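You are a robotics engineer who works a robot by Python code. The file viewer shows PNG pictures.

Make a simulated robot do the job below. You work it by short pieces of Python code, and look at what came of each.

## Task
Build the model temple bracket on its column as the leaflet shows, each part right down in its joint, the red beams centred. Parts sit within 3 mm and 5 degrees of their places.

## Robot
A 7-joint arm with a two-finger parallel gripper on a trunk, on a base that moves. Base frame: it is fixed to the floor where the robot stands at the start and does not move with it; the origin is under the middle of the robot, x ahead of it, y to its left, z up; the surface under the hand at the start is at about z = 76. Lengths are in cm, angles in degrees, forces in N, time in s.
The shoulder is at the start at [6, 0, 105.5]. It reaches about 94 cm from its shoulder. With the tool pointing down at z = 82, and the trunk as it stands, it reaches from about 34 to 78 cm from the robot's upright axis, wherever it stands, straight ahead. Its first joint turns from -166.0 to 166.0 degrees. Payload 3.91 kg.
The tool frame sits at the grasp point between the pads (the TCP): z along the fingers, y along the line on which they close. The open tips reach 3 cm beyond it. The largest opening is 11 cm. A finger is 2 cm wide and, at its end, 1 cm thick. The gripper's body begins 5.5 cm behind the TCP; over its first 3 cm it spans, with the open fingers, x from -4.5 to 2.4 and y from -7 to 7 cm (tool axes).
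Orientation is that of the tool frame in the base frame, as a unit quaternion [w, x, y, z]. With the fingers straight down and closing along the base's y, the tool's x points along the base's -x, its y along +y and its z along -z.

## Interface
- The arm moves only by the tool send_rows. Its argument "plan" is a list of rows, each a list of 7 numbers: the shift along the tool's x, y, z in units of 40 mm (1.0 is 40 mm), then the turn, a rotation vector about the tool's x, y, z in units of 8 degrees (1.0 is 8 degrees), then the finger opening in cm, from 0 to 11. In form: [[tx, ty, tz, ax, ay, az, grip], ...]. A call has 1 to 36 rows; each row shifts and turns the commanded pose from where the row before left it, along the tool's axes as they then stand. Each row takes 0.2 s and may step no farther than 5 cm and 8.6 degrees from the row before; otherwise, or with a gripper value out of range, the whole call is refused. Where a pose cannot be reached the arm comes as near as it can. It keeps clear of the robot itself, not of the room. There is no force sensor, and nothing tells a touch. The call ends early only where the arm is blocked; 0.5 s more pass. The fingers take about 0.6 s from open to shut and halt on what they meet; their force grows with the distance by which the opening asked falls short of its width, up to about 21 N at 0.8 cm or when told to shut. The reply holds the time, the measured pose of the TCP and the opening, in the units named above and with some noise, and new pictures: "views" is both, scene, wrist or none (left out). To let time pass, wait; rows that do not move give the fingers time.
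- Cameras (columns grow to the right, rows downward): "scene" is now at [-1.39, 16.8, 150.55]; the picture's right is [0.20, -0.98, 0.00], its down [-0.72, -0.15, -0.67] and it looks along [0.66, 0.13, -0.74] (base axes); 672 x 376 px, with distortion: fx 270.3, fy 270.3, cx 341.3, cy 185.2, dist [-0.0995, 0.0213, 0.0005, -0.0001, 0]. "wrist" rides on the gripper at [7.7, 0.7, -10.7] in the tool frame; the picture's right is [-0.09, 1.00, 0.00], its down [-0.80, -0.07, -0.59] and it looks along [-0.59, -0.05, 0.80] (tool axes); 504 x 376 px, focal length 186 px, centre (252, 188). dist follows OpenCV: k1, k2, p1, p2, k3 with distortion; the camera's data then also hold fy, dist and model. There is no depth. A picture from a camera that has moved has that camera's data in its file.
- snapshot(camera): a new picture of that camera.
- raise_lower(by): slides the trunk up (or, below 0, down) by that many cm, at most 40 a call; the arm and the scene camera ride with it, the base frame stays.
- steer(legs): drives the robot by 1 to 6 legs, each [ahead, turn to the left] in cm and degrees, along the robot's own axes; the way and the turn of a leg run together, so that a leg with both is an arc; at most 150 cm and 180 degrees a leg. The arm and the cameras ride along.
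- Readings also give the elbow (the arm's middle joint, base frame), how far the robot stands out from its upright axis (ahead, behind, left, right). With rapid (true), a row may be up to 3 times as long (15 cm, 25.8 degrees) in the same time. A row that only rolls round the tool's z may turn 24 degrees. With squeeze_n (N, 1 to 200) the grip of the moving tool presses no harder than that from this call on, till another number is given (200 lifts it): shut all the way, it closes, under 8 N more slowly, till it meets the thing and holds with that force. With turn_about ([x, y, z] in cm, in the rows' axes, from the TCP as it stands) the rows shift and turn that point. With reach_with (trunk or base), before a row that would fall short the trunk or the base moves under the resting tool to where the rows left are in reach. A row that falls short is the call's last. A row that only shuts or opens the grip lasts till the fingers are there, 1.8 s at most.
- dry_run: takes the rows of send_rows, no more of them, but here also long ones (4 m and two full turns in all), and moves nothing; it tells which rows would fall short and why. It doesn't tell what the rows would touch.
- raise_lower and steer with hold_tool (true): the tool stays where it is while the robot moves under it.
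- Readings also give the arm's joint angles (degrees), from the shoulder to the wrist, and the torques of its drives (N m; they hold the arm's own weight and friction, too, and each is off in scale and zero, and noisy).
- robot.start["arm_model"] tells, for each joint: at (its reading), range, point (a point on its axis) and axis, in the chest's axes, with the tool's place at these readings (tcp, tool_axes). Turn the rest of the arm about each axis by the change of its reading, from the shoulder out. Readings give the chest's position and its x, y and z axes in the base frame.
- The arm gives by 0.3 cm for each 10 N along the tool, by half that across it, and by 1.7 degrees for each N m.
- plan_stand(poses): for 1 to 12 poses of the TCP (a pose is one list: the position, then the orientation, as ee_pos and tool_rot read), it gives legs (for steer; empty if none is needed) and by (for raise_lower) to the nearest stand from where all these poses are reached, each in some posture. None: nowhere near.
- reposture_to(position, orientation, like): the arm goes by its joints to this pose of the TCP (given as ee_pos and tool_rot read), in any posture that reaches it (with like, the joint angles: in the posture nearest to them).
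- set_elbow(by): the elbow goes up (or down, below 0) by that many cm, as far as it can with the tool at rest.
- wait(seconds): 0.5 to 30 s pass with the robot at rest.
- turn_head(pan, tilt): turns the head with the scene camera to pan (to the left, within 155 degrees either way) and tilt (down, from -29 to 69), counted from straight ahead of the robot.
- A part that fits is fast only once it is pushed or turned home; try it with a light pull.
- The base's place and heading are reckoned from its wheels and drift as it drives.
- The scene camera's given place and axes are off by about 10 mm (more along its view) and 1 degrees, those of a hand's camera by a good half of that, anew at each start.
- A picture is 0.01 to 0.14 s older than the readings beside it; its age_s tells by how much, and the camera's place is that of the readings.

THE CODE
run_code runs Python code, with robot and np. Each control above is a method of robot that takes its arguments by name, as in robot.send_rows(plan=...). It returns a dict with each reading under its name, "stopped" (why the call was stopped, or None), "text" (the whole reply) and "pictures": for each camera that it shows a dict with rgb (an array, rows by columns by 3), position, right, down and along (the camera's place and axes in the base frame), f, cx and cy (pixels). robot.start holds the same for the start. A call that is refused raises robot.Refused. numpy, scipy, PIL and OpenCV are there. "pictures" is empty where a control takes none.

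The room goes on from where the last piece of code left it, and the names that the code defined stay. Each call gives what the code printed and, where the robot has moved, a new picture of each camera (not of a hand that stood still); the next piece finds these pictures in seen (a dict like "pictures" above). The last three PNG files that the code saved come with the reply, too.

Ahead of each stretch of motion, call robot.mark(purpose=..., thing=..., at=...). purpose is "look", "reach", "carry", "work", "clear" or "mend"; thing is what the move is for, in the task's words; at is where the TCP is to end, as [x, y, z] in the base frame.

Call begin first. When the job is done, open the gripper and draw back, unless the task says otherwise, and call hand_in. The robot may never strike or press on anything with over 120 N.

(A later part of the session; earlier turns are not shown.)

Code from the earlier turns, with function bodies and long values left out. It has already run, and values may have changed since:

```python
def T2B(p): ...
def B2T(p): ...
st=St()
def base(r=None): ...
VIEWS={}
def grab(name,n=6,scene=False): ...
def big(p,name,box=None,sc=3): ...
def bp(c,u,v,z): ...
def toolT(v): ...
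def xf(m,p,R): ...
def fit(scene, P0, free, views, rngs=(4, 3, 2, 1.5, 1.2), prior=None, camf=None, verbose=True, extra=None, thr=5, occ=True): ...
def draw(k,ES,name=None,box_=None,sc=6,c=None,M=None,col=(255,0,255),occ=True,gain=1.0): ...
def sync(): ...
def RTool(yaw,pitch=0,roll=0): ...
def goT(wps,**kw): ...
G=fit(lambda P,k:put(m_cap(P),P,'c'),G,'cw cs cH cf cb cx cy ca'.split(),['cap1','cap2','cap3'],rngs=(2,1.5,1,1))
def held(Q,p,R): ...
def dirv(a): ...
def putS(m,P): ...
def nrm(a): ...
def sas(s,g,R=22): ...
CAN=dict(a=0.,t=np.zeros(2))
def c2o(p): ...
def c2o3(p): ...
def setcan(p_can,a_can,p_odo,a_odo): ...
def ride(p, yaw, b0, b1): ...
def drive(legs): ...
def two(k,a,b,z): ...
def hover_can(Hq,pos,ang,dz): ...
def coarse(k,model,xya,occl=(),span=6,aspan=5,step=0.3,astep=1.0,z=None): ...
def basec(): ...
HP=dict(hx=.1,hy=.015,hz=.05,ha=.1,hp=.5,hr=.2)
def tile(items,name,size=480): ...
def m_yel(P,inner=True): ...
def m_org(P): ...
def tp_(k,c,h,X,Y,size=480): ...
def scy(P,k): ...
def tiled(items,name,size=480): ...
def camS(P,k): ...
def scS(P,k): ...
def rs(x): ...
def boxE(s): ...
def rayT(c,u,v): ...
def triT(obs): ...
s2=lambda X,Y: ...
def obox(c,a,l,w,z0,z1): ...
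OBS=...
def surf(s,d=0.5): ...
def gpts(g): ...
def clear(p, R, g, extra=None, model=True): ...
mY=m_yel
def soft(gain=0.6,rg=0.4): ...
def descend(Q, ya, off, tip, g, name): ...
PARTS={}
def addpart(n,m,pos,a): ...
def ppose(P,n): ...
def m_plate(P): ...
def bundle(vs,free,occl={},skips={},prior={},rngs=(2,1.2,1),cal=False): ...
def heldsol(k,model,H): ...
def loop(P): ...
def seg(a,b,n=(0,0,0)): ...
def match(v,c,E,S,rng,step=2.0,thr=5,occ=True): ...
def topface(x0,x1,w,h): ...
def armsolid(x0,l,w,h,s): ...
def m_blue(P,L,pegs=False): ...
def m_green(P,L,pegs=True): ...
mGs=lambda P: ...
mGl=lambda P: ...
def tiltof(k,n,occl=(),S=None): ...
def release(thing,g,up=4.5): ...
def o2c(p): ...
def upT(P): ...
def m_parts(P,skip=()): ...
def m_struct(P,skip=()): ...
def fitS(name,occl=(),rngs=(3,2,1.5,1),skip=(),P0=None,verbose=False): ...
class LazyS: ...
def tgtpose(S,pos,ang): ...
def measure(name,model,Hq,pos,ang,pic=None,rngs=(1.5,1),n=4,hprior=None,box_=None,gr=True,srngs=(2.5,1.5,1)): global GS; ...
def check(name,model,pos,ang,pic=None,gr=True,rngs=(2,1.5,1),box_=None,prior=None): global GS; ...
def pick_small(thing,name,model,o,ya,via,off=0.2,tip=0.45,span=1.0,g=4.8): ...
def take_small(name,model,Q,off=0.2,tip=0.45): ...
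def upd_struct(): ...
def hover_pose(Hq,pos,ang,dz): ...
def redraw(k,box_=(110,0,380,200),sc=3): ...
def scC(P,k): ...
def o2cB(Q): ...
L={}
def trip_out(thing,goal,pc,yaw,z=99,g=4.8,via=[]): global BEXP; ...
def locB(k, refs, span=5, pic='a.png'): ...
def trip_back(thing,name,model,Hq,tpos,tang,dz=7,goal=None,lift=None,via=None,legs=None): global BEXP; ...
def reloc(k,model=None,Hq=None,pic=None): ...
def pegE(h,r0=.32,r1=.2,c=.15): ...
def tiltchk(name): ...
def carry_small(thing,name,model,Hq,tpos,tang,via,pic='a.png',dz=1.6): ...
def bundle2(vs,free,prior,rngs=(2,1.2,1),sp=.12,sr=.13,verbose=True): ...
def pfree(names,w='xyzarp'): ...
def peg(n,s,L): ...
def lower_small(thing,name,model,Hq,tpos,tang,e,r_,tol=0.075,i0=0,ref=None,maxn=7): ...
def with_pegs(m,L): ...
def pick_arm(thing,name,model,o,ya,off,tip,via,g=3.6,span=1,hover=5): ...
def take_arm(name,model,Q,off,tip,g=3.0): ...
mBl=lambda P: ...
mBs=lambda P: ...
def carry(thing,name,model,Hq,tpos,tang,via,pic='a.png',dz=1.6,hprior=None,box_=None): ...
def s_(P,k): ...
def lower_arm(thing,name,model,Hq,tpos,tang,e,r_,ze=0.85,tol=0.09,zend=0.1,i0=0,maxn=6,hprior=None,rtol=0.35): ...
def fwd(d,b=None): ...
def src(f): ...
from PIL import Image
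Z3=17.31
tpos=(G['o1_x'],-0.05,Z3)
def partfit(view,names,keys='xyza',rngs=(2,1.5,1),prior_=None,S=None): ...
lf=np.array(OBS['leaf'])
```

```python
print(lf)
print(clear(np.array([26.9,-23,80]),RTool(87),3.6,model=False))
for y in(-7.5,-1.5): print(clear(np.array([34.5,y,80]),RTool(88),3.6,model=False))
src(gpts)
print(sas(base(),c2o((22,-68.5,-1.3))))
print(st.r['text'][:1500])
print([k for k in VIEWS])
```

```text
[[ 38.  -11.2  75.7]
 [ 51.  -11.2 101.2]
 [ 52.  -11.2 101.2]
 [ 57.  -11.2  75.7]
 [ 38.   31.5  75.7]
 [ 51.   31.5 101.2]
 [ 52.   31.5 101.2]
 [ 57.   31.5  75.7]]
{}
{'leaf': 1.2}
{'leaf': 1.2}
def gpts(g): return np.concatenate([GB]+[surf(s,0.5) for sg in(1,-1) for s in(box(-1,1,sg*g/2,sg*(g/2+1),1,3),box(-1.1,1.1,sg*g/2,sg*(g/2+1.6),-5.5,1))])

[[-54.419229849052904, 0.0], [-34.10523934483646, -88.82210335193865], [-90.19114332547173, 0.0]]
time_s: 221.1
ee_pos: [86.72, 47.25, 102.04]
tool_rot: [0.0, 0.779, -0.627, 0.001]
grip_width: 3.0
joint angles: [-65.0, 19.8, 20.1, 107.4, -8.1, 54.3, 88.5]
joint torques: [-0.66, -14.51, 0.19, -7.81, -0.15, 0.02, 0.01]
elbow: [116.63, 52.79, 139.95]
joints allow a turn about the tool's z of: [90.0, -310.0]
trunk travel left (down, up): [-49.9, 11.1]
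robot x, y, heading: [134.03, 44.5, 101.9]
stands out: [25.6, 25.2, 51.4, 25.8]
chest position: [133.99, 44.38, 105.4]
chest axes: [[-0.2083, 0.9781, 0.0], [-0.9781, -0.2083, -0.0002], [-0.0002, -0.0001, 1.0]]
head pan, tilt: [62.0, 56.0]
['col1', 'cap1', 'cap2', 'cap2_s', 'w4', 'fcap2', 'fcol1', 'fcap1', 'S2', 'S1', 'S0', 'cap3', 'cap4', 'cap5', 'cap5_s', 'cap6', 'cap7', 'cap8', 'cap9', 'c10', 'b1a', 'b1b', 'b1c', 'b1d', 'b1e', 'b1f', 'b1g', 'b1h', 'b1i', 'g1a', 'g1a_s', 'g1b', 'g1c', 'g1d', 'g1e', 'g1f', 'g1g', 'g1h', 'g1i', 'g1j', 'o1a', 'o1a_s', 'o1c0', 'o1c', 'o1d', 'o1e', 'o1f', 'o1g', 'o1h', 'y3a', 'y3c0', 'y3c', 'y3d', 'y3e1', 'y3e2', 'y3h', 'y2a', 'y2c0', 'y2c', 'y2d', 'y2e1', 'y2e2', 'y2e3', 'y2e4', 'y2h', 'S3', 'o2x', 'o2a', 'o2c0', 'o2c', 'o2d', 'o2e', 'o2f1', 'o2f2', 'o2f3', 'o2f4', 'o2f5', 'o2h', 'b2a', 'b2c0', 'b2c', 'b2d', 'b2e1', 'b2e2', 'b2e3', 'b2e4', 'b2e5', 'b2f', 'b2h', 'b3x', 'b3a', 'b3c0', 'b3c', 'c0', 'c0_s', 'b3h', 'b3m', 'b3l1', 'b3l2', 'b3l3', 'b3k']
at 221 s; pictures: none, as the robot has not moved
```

```python
sync()
goalB=(21,-68.5,-1.3)
pc=L['B4'][:2]+2.2*dirv(87.1)[:2]
q,y=ride([pc[0],pc[1],102.5],87.1,base(),goalB); print(q,y,B2T(st.p))
trip_out('short blue arm',goalB,pc,87.1,z=102.5,g=3.6)
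grab('b4x',scene=True)
Image.fromarray(np.clip(VIEWS['b4x']['rgb'],0,255).astype(np.uint8)).resize((1008,752),Image.LANCZOS).save('b.png')
locB('b4x',[(mBs,L['B4']),(mY,L['Y8']),(mY,L['Y7'])])
```

```text
[ 96.05423961  12.35156958 102.5       ] 173.3 [ 96.67224091  19.80437533 102.06212198]
t 224.7 T [ 95.98  12.42 102.42] yaw 173.48 tilt [-0.07 -0.43] err [-0.07  0.07 -0.08] grip 3.56 J [-58.5, 21.7, 39.6, 108.2, -16.1, 55.7, 16.8] tq [-1.08, -13.59, 1.57, -7.59, -0.17, 0.07, 0.03]
stop None leg 2 base [ 26.53 -63.51  -4.9 ] chest z [0.0049, -0.022, 0.9997]
t 235.9 T [ 35.84 -18.6  102.52] yaw 82.87 tilt [0.07 0.14] err [ 0.48 -0.25  0.02] grip 3.56 J [-61.1, 26.1, 38.1, 104.2, -18.7, 57.3, 18.9] tq [-0.67, -15.3, 2.45, -7.13, -0.06, -0.04, -0.06]
coarse [ 10.19  44.23 -20.54  -5.6 ]
ox=44.138(0.01) oy=-20.553(0.02) oa=-5.500(0.10) oz=75.635(0.06)
   {'b4x': (214, 0.27)}
CAN -5.5 [ 9.81 10.82]
base canonical [ 23.77 -72.38   0.6 ]
at 236 s; pictures: scene, wrist, b.png, a.png
```

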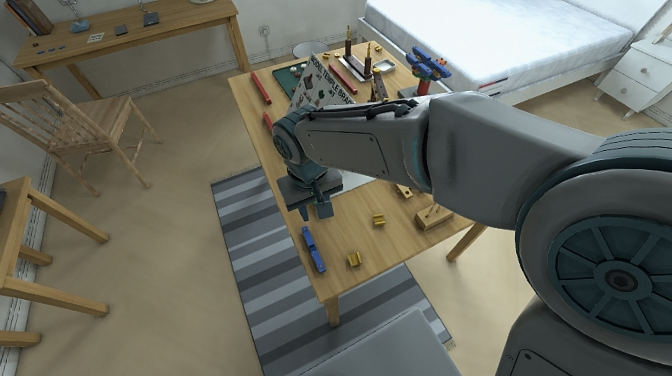

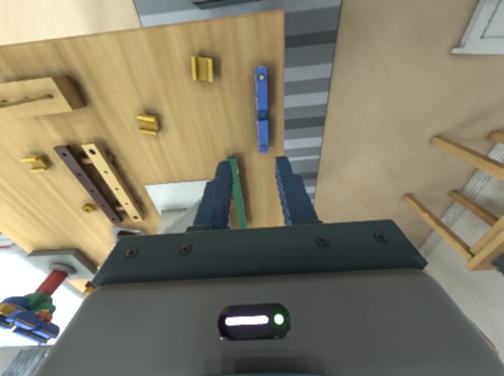

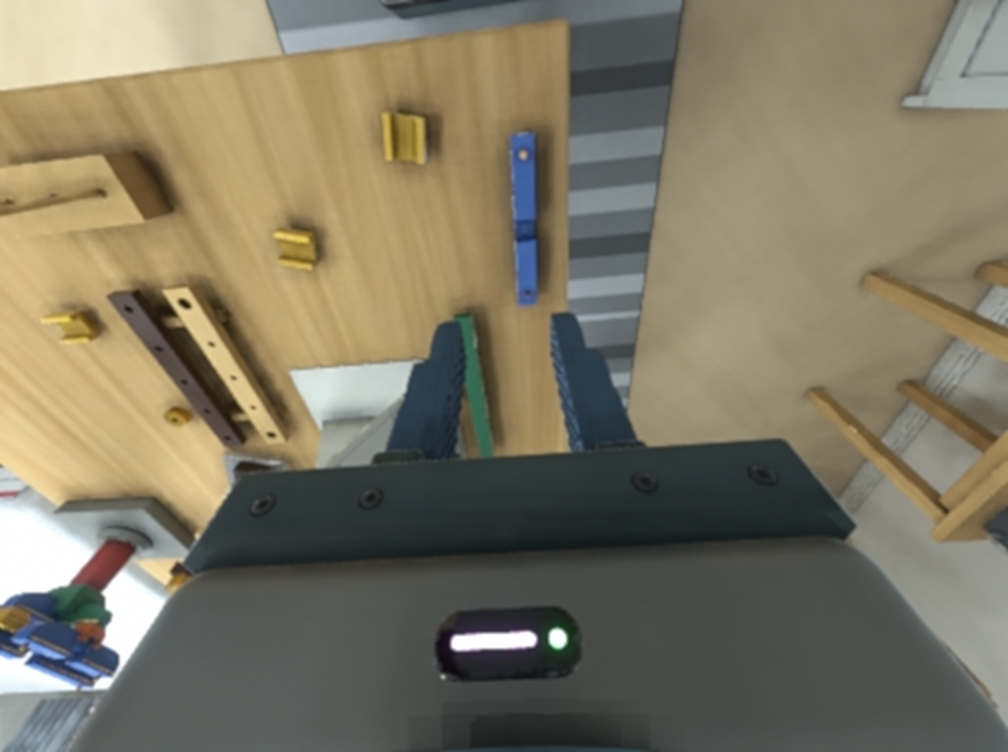

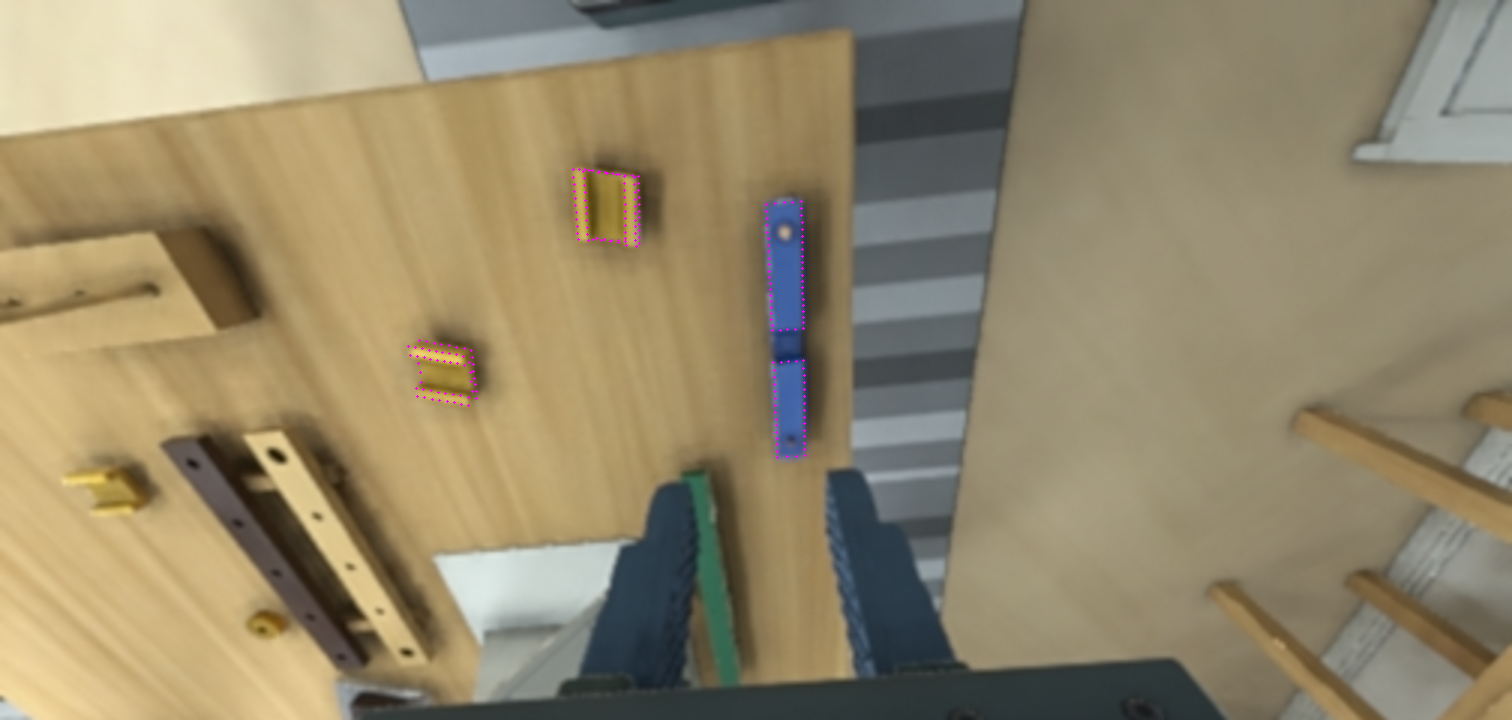

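```python
sync()
o=c2o(L['B4']); print(o)
Q=pick_arm('short blue arm','b4',mBs,o,o[2],2.2,1.25,via=[],hover=5)
```

```text
[ 34.1398239  -16.71390681  81.62708752]
t 238.3 T [ 34.33 -14.44  84.57] yaw 81.62 tilt [ 0.22 -0.18] err [-0.13  0.1  -0.33] grip 3.56 J [-73.0, 46.8, 26.9, 101.9, -30.8, 40.4, 30.3] tq [-1.48, -19.8, 2.17, -5.4, -0.18, 0.04, -0.01]
coarse [ 13.75  34.14 -16.71  81.63]
ox=34.140(0.01) oy=-16.718(0.01) oa=81.738(0.07) oz=75.766(0.03)
   {'b4a': (179, 0.12)}
at 238 s; pictures: scene, wrist, a.png
```

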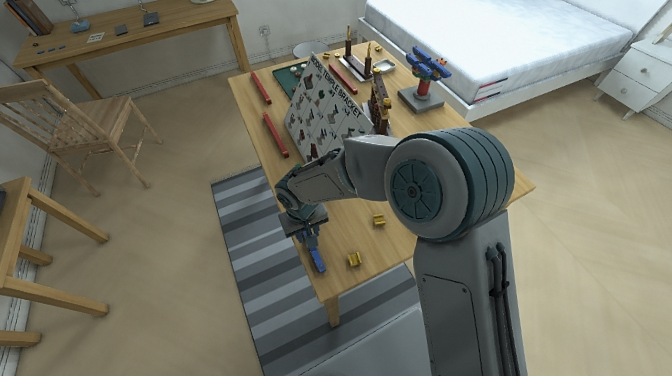

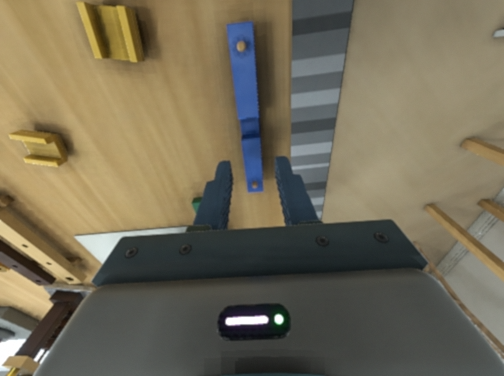

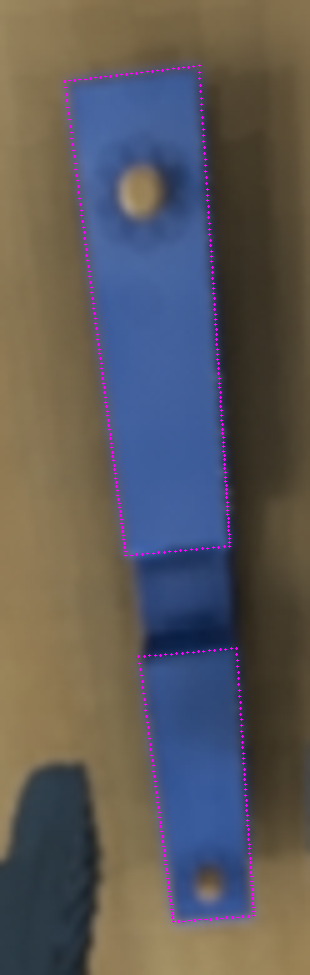

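```python
grab('b4s',n=6,scene=True); CANS={'b4':dict(CAN) if isinstance(CAN,dict) else CAN}
print(CAN); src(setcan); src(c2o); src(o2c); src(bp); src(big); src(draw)
Hq=take_arm('b4',mBs,Q,2.2,1.25); print(Hq)
```

```text
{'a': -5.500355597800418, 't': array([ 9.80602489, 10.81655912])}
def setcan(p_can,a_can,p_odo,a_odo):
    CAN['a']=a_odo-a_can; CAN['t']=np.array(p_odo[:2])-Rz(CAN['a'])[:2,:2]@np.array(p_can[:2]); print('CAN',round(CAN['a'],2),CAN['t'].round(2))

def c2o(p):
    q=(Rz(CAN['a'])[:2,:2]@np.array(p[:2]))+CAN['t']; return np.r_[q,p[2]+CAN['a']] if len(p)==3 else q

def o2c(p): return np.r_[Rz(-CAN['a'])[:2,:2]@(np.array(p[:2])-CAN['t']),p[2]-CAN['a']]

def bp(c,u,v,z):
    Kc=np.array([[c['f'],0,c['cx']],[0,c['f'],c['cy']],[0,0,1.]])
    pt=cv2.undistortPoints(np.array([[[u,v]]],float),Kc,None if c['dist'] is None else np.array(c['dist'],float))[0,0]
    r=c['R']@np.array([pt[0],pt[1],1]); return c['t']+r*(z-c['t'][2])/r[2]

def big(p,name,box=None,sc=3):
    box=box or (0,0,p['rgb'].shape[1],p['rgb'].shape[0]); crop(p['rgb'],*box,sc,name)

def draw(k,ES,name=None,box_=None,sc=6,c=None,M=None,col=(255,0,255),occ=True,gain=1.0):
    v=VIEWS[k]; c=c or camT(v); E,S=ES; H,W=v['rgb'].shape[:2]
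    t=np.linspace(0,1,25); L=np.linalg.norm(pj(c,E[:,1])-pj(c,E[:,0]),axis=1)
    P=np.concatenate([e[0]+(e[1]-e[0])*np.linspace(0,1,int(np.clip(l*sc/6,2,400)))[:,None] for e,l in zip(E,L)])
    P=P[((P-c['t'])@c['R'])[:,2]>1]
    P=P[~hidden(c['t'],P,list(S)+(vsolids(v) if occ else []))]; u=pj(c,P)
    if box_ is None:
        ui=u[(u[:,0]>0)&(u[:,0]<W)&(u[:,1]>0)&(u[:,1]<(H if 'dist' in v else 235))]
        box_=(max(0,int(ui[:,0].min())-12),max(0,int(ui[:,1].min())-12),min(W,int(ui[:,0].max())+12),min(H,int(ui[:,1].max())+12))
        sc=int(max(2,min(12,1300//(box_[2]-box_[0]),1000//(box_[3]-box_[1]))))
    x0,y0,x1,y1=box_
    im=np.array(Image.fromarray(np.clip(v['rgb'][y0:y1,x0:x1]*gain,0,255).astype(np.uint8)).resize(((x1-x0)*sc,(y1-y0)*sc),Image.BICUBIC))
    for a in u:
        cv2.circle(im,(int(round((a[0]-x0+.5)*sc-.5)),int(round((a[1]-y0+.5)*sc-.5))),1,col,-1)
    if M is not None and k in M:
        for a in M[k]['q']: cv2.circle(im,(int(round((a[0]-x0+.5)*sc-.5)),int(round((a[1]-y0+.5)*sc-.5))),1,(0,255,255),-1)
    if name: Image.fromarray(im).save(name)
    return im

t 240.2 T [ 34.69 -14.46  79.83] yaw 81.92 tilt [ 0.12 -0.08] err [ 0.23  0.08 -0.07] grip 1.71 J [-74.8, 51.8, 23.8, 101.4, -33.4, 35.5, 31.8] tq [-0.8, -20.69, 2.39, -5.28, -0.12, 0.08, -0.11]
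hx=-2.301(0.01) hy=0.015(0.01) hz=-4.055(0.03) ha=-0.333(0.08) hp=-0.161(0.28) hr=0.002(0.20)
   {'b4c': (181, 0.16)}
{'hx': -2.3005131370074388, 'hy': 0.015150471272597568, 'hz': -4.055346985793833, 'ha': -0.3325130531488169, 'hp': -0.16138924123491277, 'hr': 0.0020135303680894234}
at 240 s; pictures: scene, wrist, b.png
```

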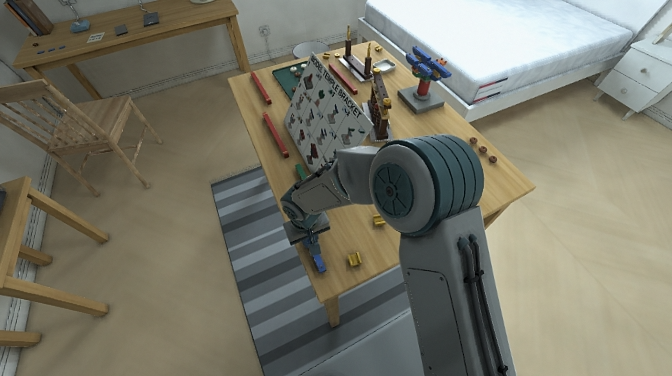

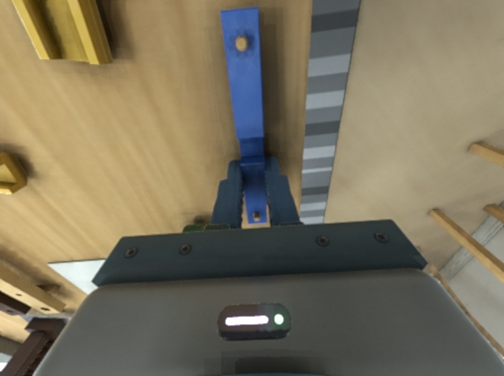

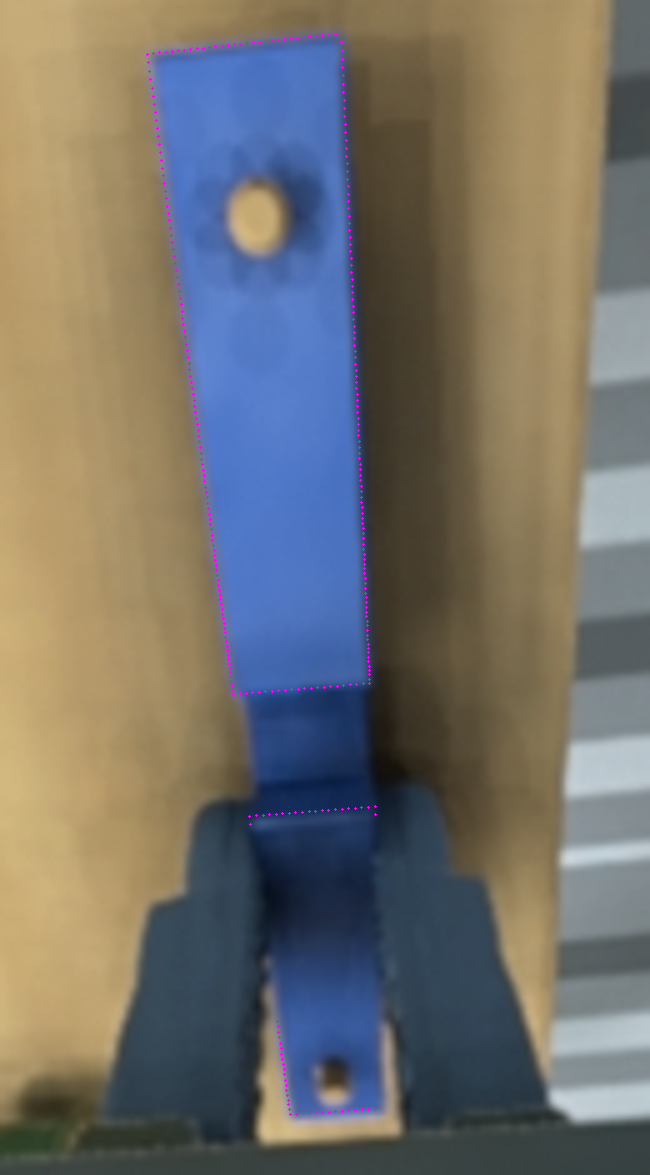

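```python
tpos=(G['o2_x'],-0.06,17.38)
S=trip_back('short blue arm','b4h',mBs,Hq,tpos,90,dz=6.5)
```

```text
t 245.1 T [ 64.85 -34.83 103.46] yaw -6.44 tilt [0.31 0.06] err [ 0.05  0.29 -0.17] grip 1.71 J [-39.4, 17.8, 11.9, 108.4, -5.6, 55.0, 55.4] tq [-1.61, -14.82, 0.03, -7.68, -0.08, 0.06, -0.02]
stop None leg 2 base [143.15 -21.7   82.9 ] chest z [-0.0003, 0.0004, 1.0]
t 255.5 T [115.73  17.53 103.37] yaw 81.36 tilt [ 0.32 -0.09] err [-0.51 -0.09 -0.26] grip 1.68 J [-37.0, 14.9, 11.6, 111.0, -3.8, 54.8, 51.7] tq [-0.35, -13.72, -0.12, -8.02, -0.05, 0.07, -0.11]
coarse [  8.55 105.78  17.38  -7.7 ]
px=105.797(0.02) py=17.258(0.02) pa=-8.085(0.19) zt=75.906(0.02) sr=0.132(0.10) sp=-0.074(0.09) wx=0.015(0.02) wy=0.055(0.02) wa=0.860(0.19)
   {'b4h': (608, 0.41)}
CAN -5.03 [6.89 8.99]
base canonical [138.43 -18.61  87.93]
at 256 s; pictures: scene, wrist, a.png
```

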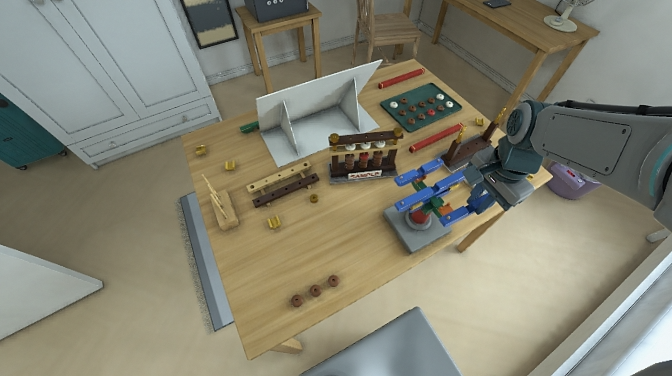

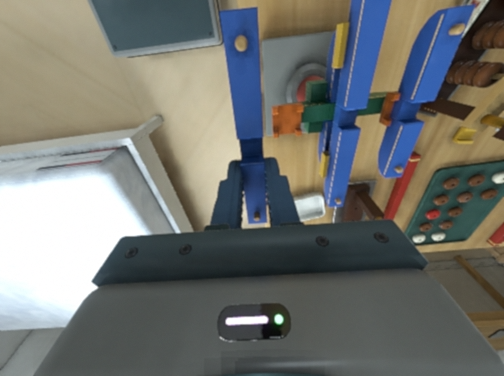

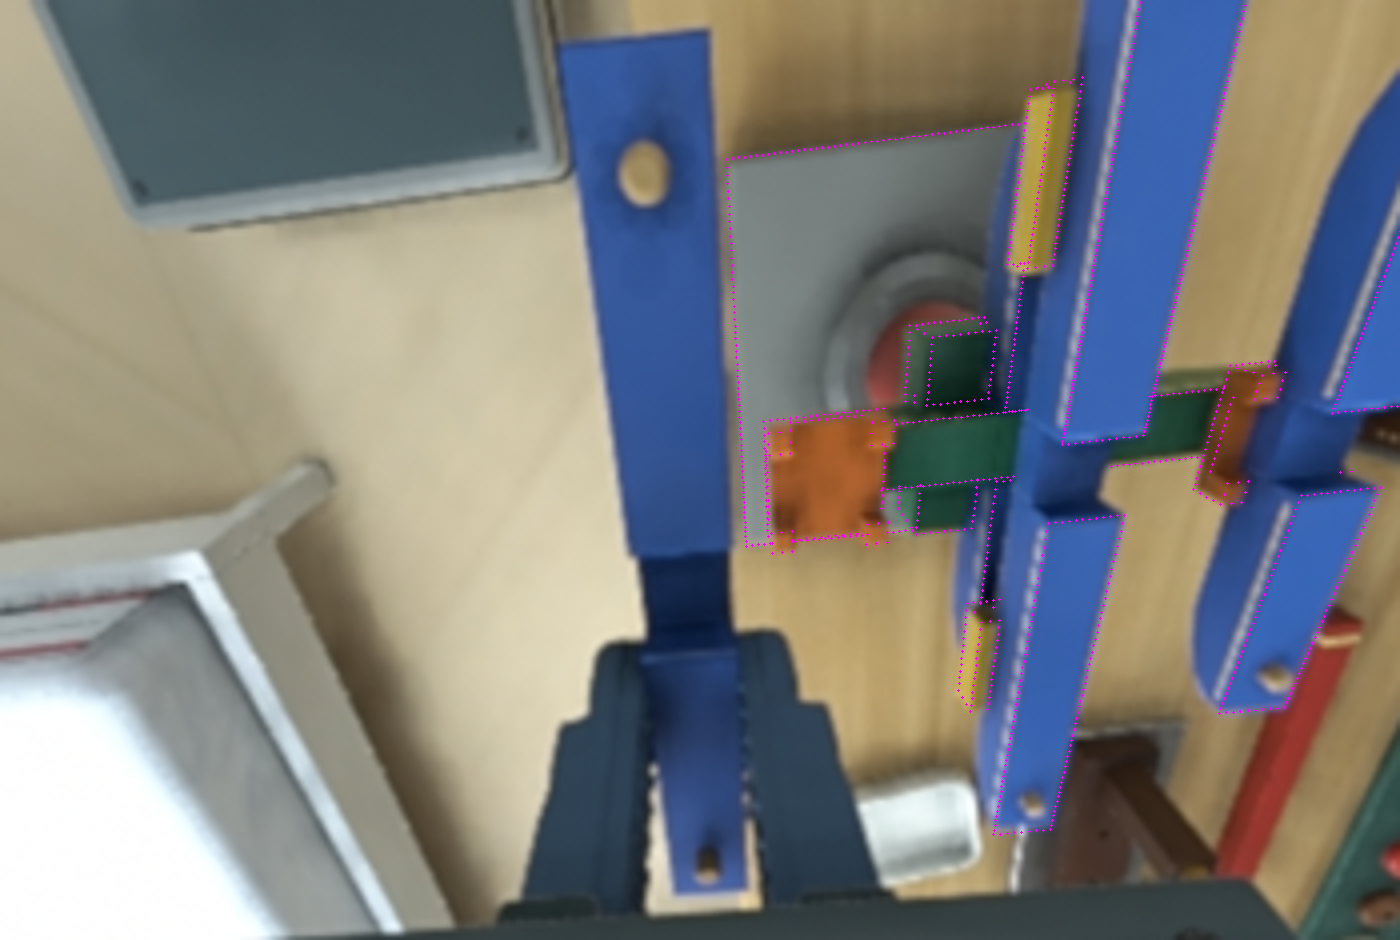

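```python
v=VIEWS['b4h']; p,R=toolT(v); v['occ']=xf(mBs(G),*held(Hq,p,R))[1]; v['S']=S; v['parts']=list(PARTS)
fr,pr=pfree(['b2','b3','o2','o1'],'xyza'); f2,p2=pfree(['b2','b3'],'r'); 
Qb,scn=bundle2(['b3k','b4h'],fr+f2,{**pr,**p2})
```

```text
o1 x=-6.00(0.02) y=0.06(0.02) z=16.09(0.04) a=0.01(0.53)
  o2 x=5.93(0.02) y=0.01(0.02) z=16.12(0.04) a=-0.52(0.55)
  b2 x=-0.08(0.01) y=-0.06(0.02) z=17.35(0.02) a=89.96(0.10) r=0.21(0.15)
  b3 x=-6.06(0.01) y=-0.08(0.02) z=17.49(0.03) a=89.66(0.13) r=0.33(0.19)
{}
{'b3k': [75.85, -0.1, 0.09, 0.64], 'b4h': [75.82, -0.12, -0.06, 1.0]}
at 256 s; pictures: none, as the robot has not moved
```

```python
for f in fr+f2: G[f]=Qb[f]
G.update(b2_r=0.,b3_r=0.,b3_z=17.45)
tpos=(5.93,-0.045,17.38)
sync()
tp,tR=hover_pose(Hq,tpos,90,1.55)
robot.mark(purpose='carry',thing='short blue arm',at=list(T2B(tp-[0,0,1.55])))
r=goT([(tp+[0,0,2.5],tR,None),(tp,None,None)],vmax=2.2,blend=2); assert not r['stopped']
H,e,r_=measure('b4m',mBs,Hq,tpos,90,'a.png',srngs=(4,2.5,1.5,1),hprior=HP)
```

```text
t 257.8 T [112.14  18.87  98.6 ] yaw 83.20 tilt [-0.06 -0.01] err [ 0.15  0.05 -0.08] grip 1.68 J [-39.5, 23.0, 11.9, 107.5, -5.8, 50.0, 53.7] tq [-1.26, -16.78, 0.29, -7.1, -0.13, -0.03, -0.01]
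 hand [-2.27, 0.01, -4.04, -0.25, -0.67, 0.08] 178 | col [105.79, 17.2, -7.87, 75.65, 0.16, 0.17, 0.01, 0.04, 0.78] 590 
   ERR [0.15 0.16 1.55] rot [ 0.51 -0.11  0.04] tq [-1.26, -16.78, 0.29, -7.1]
at 258 s; pictures: scene, wrist, a.png
```

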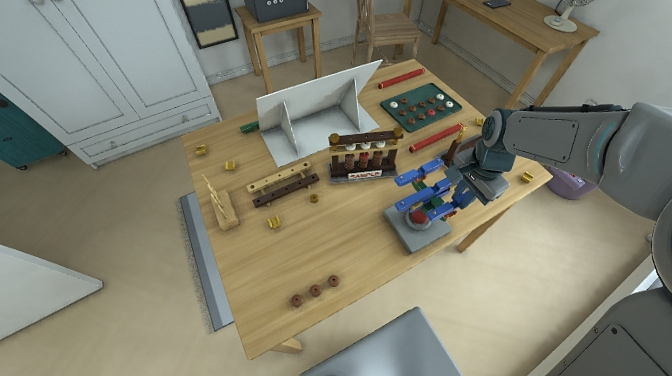

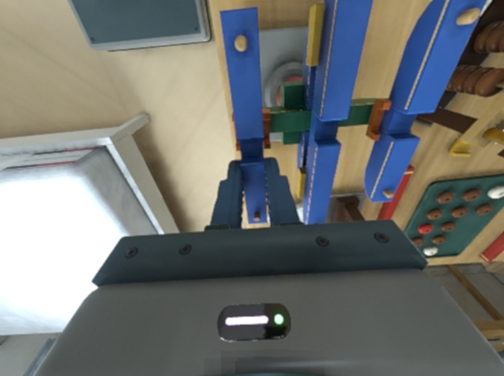

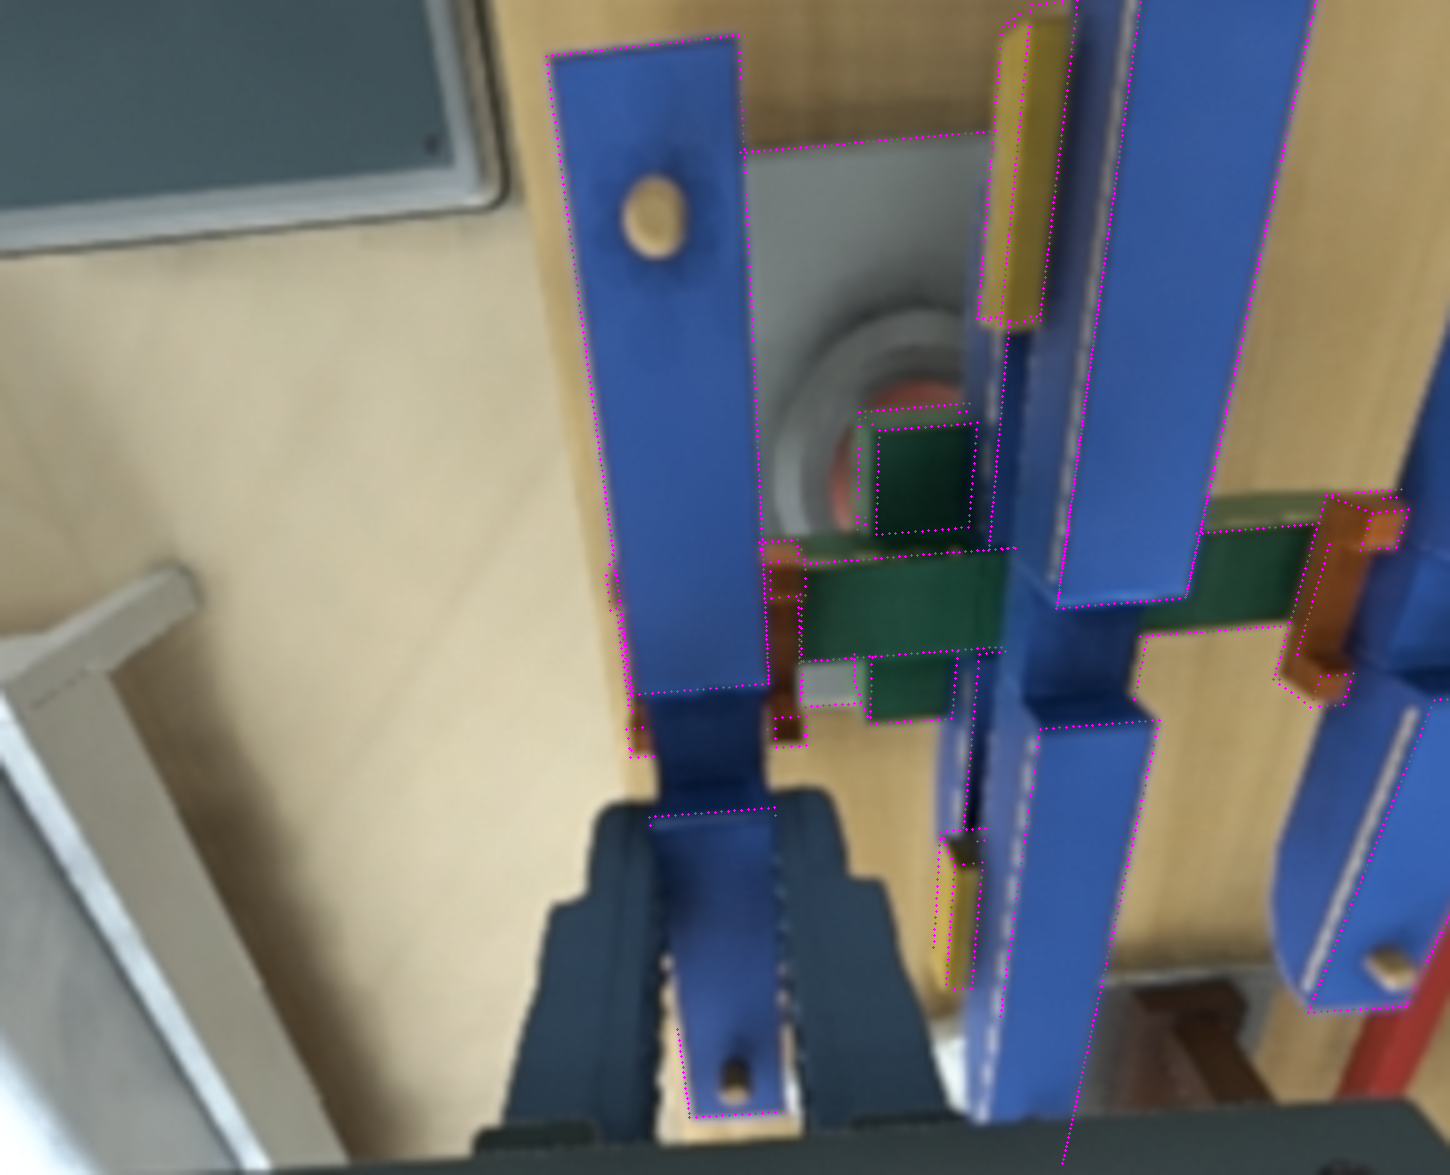

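```python
Hq=H
ok,e,r_=lower_arm('short blue arm','b4l',mBs,Hq,tpos,90,e,r_,ze=0.85)
print(ok)
k=[k for k in VIEWS if k.startswith('b4l')][-1]
H,e,r_=measure(k,mBs,Hq,tpos,90,'a.png',gr=False,hprior=HP)
```

```text
hand [-2.26, 0.01, -4.04, -0.2, -1.26, 0.08] 177 | col [105.84, 17.25, -7.91, 75.71, 0.11, 0.15, 0.01, 0.05, 0.71] 584 
   ERR [0.12 0.02 1.1 ] rot [ 0.98 -0.22  0.18] tq [-0.77, -16.62, -0.01, -7.4]
   tilt [0.1 0.2] 588
 hand [-2.26, 0.01, -4.08, -0.21, -1.36, 0.07] 175 | col [105.81, 17.19, -7.86, 75.79, 0.1, 0.05, 0.01, 0.04, 0.72] 590 
   ERR [-0.11 -0.13  1.  ] rot [0.75 0.14 0.13] tq [-0.91, -16.38, 0.2, -7.08]
   tilt [-0.   0.1] 584
 hand [-2.27, 0.01, -4.1, -0.19, -1.41, 0.07] 171 | col [105.92, 17.11, -7.71, 75.83, 0.12, 0.11, 0.01, 0.03, 0.54] 582 
   ERR [ 0.11 -0.12  0.99] rot [ 0.24  0.09 -0.2 ] tq [-0.83, -16.68, 0.22, -6.88]
   tilt [0.1 0.2] 579
 hand [-2.27, 0.01, -4.09, -0.2, -1.4, 0.08] 173 | col [105.87, 17.23, -7.97, 75.77, 0.06, 0.06, 0.01, 0.03, 0.71] 584 
   ERR [-0.05 -0.04  0.93] rot [ 0.25  0.08 -0.22] tq [-1.08, -16.35, -0.49, -7.3]
   tilt [0.  0.1] 585
 hand [-2.26, 0.01, -4.09, -0.2, -1.39, 0.08] 174 | col [105.84, 17.33, -8.0, 75.74, 0.06, 0.05, 0.01, 0.03, 0.77] 581 
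   ERR [-0.06 -0.05  0.5 ] rot [ 0.23  0.06 -0.25] tq [-1.11, -16.24, -0.24, -7.13]
   tilt [0.1 0.1] 587
 hand [-2.26, 0.01, -4.07, -0.2, -1.35, 0.09] 176 | col [105.89, 17.18, -7.86, 75.75, 0.13, 0.09, 0.01, 0.02, 0.67] 568 
   ERR [-0.04 -0.05  0.12] rot [ 0.26  0.08 -0.25] tq [-1.01, -16.59, -0.24, -7.05]
   tilt [0.  0.1] 581
CHECK
False
 hand [-2.26, 0.01, -4.07, -0.2, -1.35, 0.09] 176 | col [105.89, 17.18, -7.86, 75.75, 0.13, 0.09, 0.01, 0.02, 0.67] 568 
   ERR [-0.04 -0.05  0.12] rot [ 0.26  0.08 -0.25] tq [-1.01, -16.59, -0.24, -7.05]
at 261 s; pictures: scene, wrist, a.png
```

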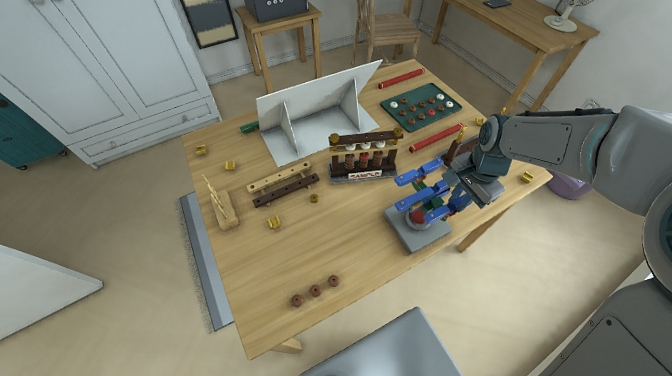

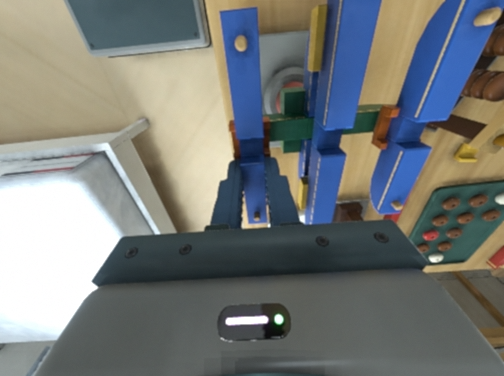

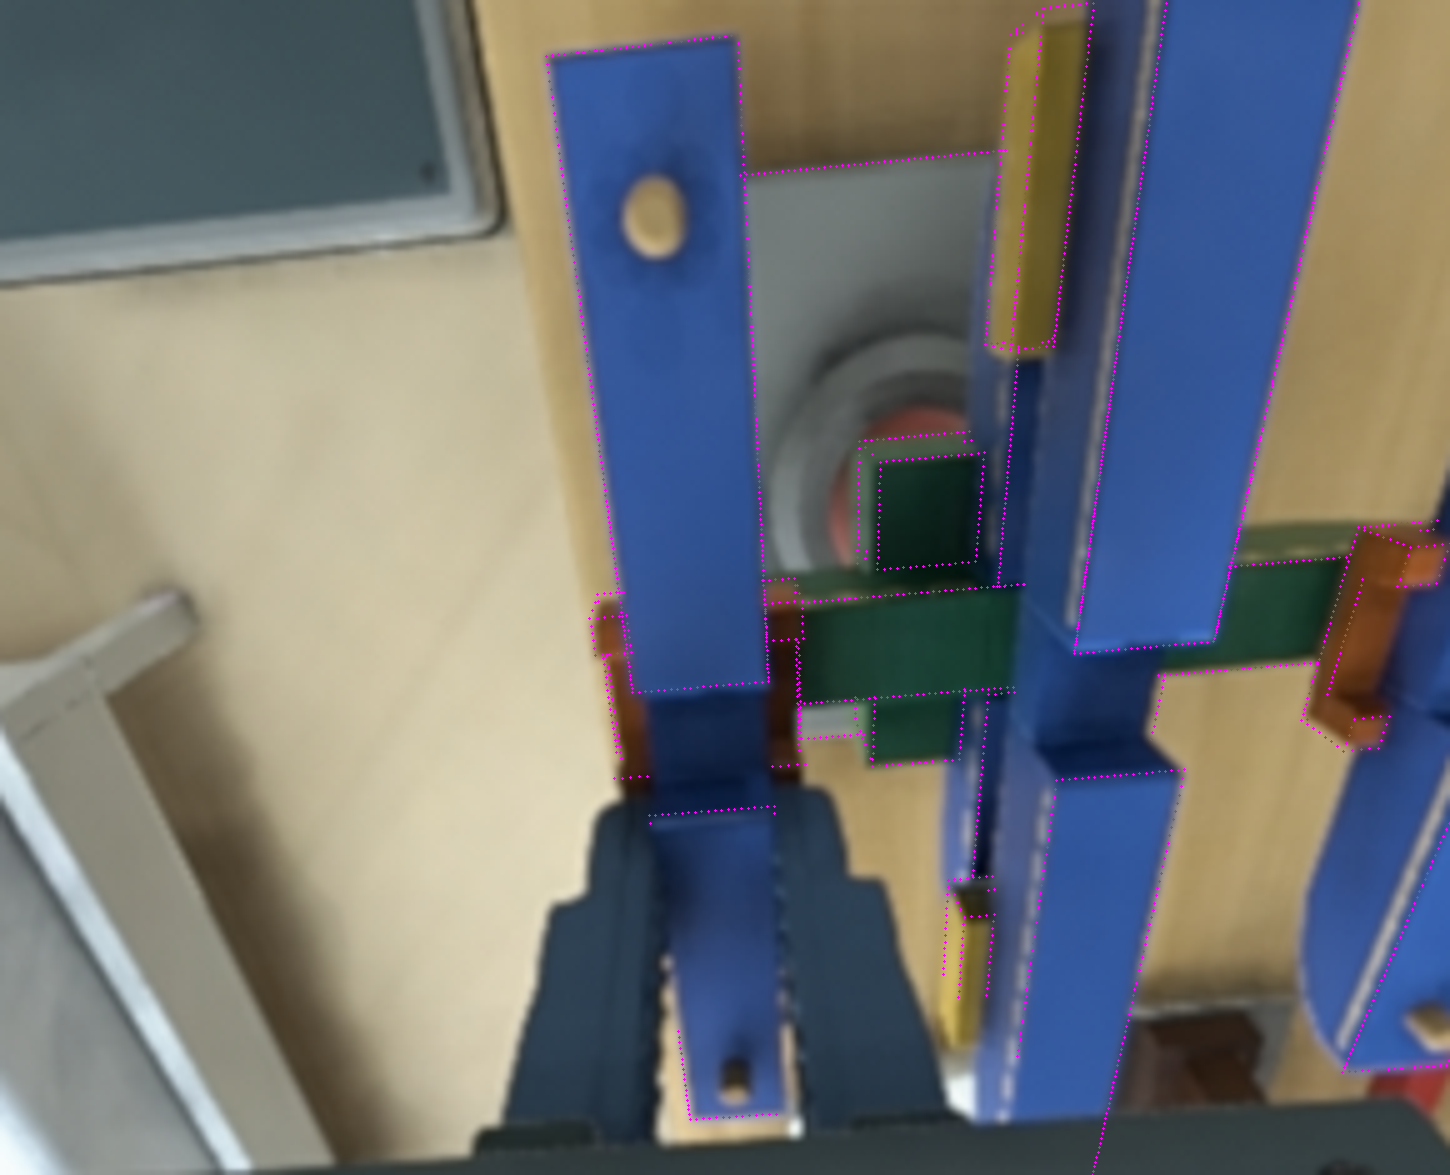

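```python
release('short blue arm',3.0,up=4.5)
Q=check('b4k',mBs,tpos,90,pic='a.png'); print(tiltchk('b4k'))
addpart('b4',mBs,(tpos[0]+Q['ex'],tpos[1]+Q['ey'],tpos[2]+Q['ez']),90+Q['ea']); VIEWS['b4k']['parts']=list(PARTS)
fr,pr=pfree(['b2','b3','b4'],'xyzar')
Qb,scn=bundle2(['b3k','b4h','b4k'],fr,pr)
```

```text
col [105.86, 17.32, -7.78, 75.7, 0.09, 0.15, 0.02, 0.03, 0.57] SITS {'ex': (-0.0, 0.04), 'ey': (-0.03, 0.02), 'ez': (-0.01, 0.04), 'ea': (-0.47, 0.1), 'er': (0.26, 0.46), 'ep': (0.25, 0.94)} 176
(array([0.09654472, 0.10777247]), 602)
  b2 x=-0.08(0.01) y=-0.07(0.01) z=17.34(0.02) a=89.95(0.07) r=0.16(0.13)
  b3 x=-6.05(0.01) y=-0.08(0.01) z=17.45(0.02) a=89.63(0.10) r=0.33(0.15)
  b4 x=5.94(0.01) y=-0.08(0.02) z=17.34(0.05) a=89.54(0.12) r=0.40(0.48)
{}
{'b3k': [75.87, -0.1, 0.08, 0.62], 'b4h': [75.86, -0.11, -0.03, 1.02], 'b4k': [75.72, -0.03, 0.1, 0.79]}
at 263 s; pictures: scene, wrist, a.png
```

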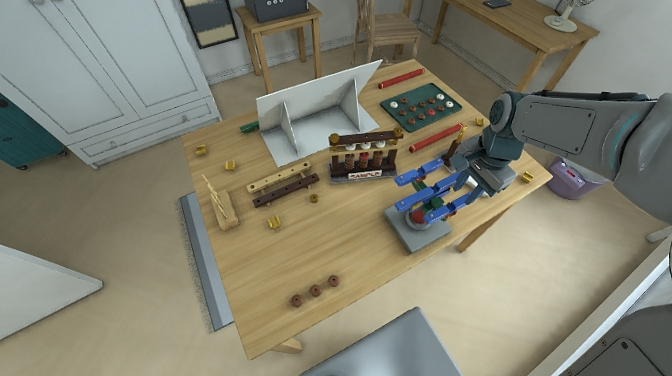

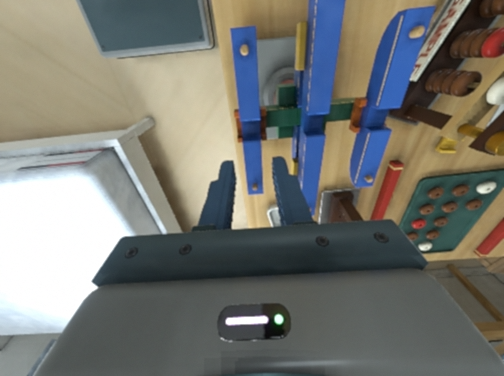

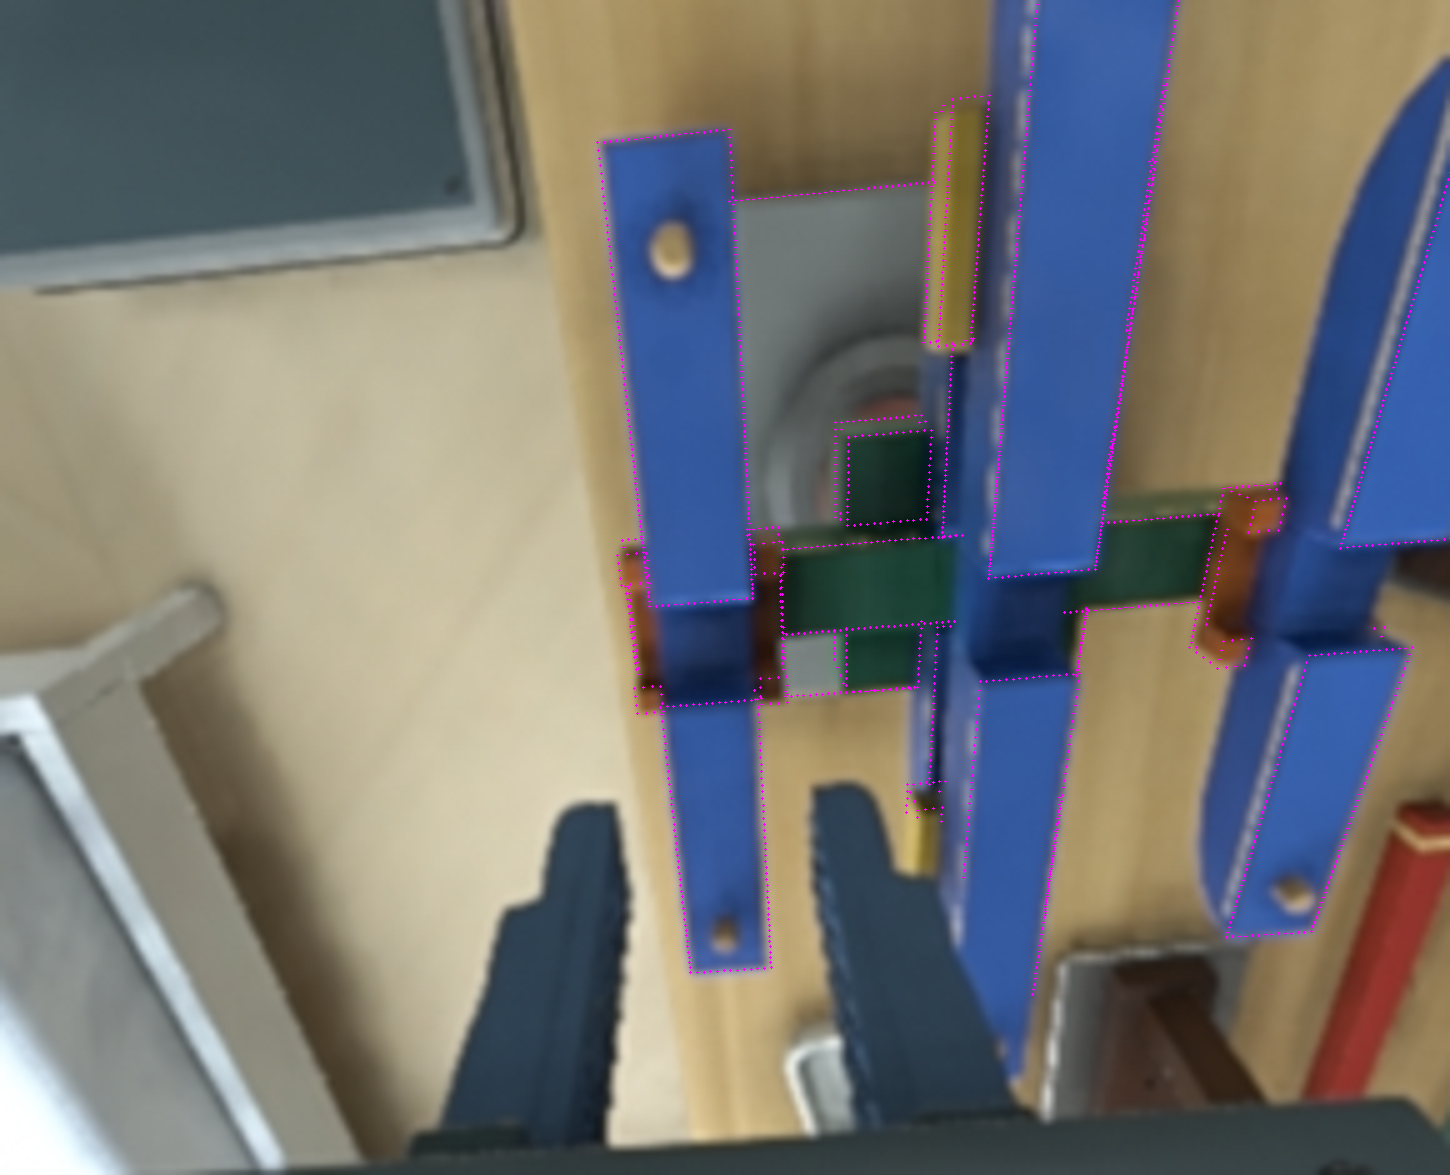

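```python
for f in fr: G[f]=Qb[f]
G.update(b2_r=0.,b3_r=0.,b4_r=0.,b3_z=17.42)
big(VIEWS['b4x'],'a.png',(130,140,290,240),9)
big(VIEWS['b4x_s'],'b.png',(225,30,425,210),7)
big(VIEWS['b4c'],'c.png',(0,150,260,330),5)
```

```text
at 263 s; pictures: a.png, b.png, c.png
```

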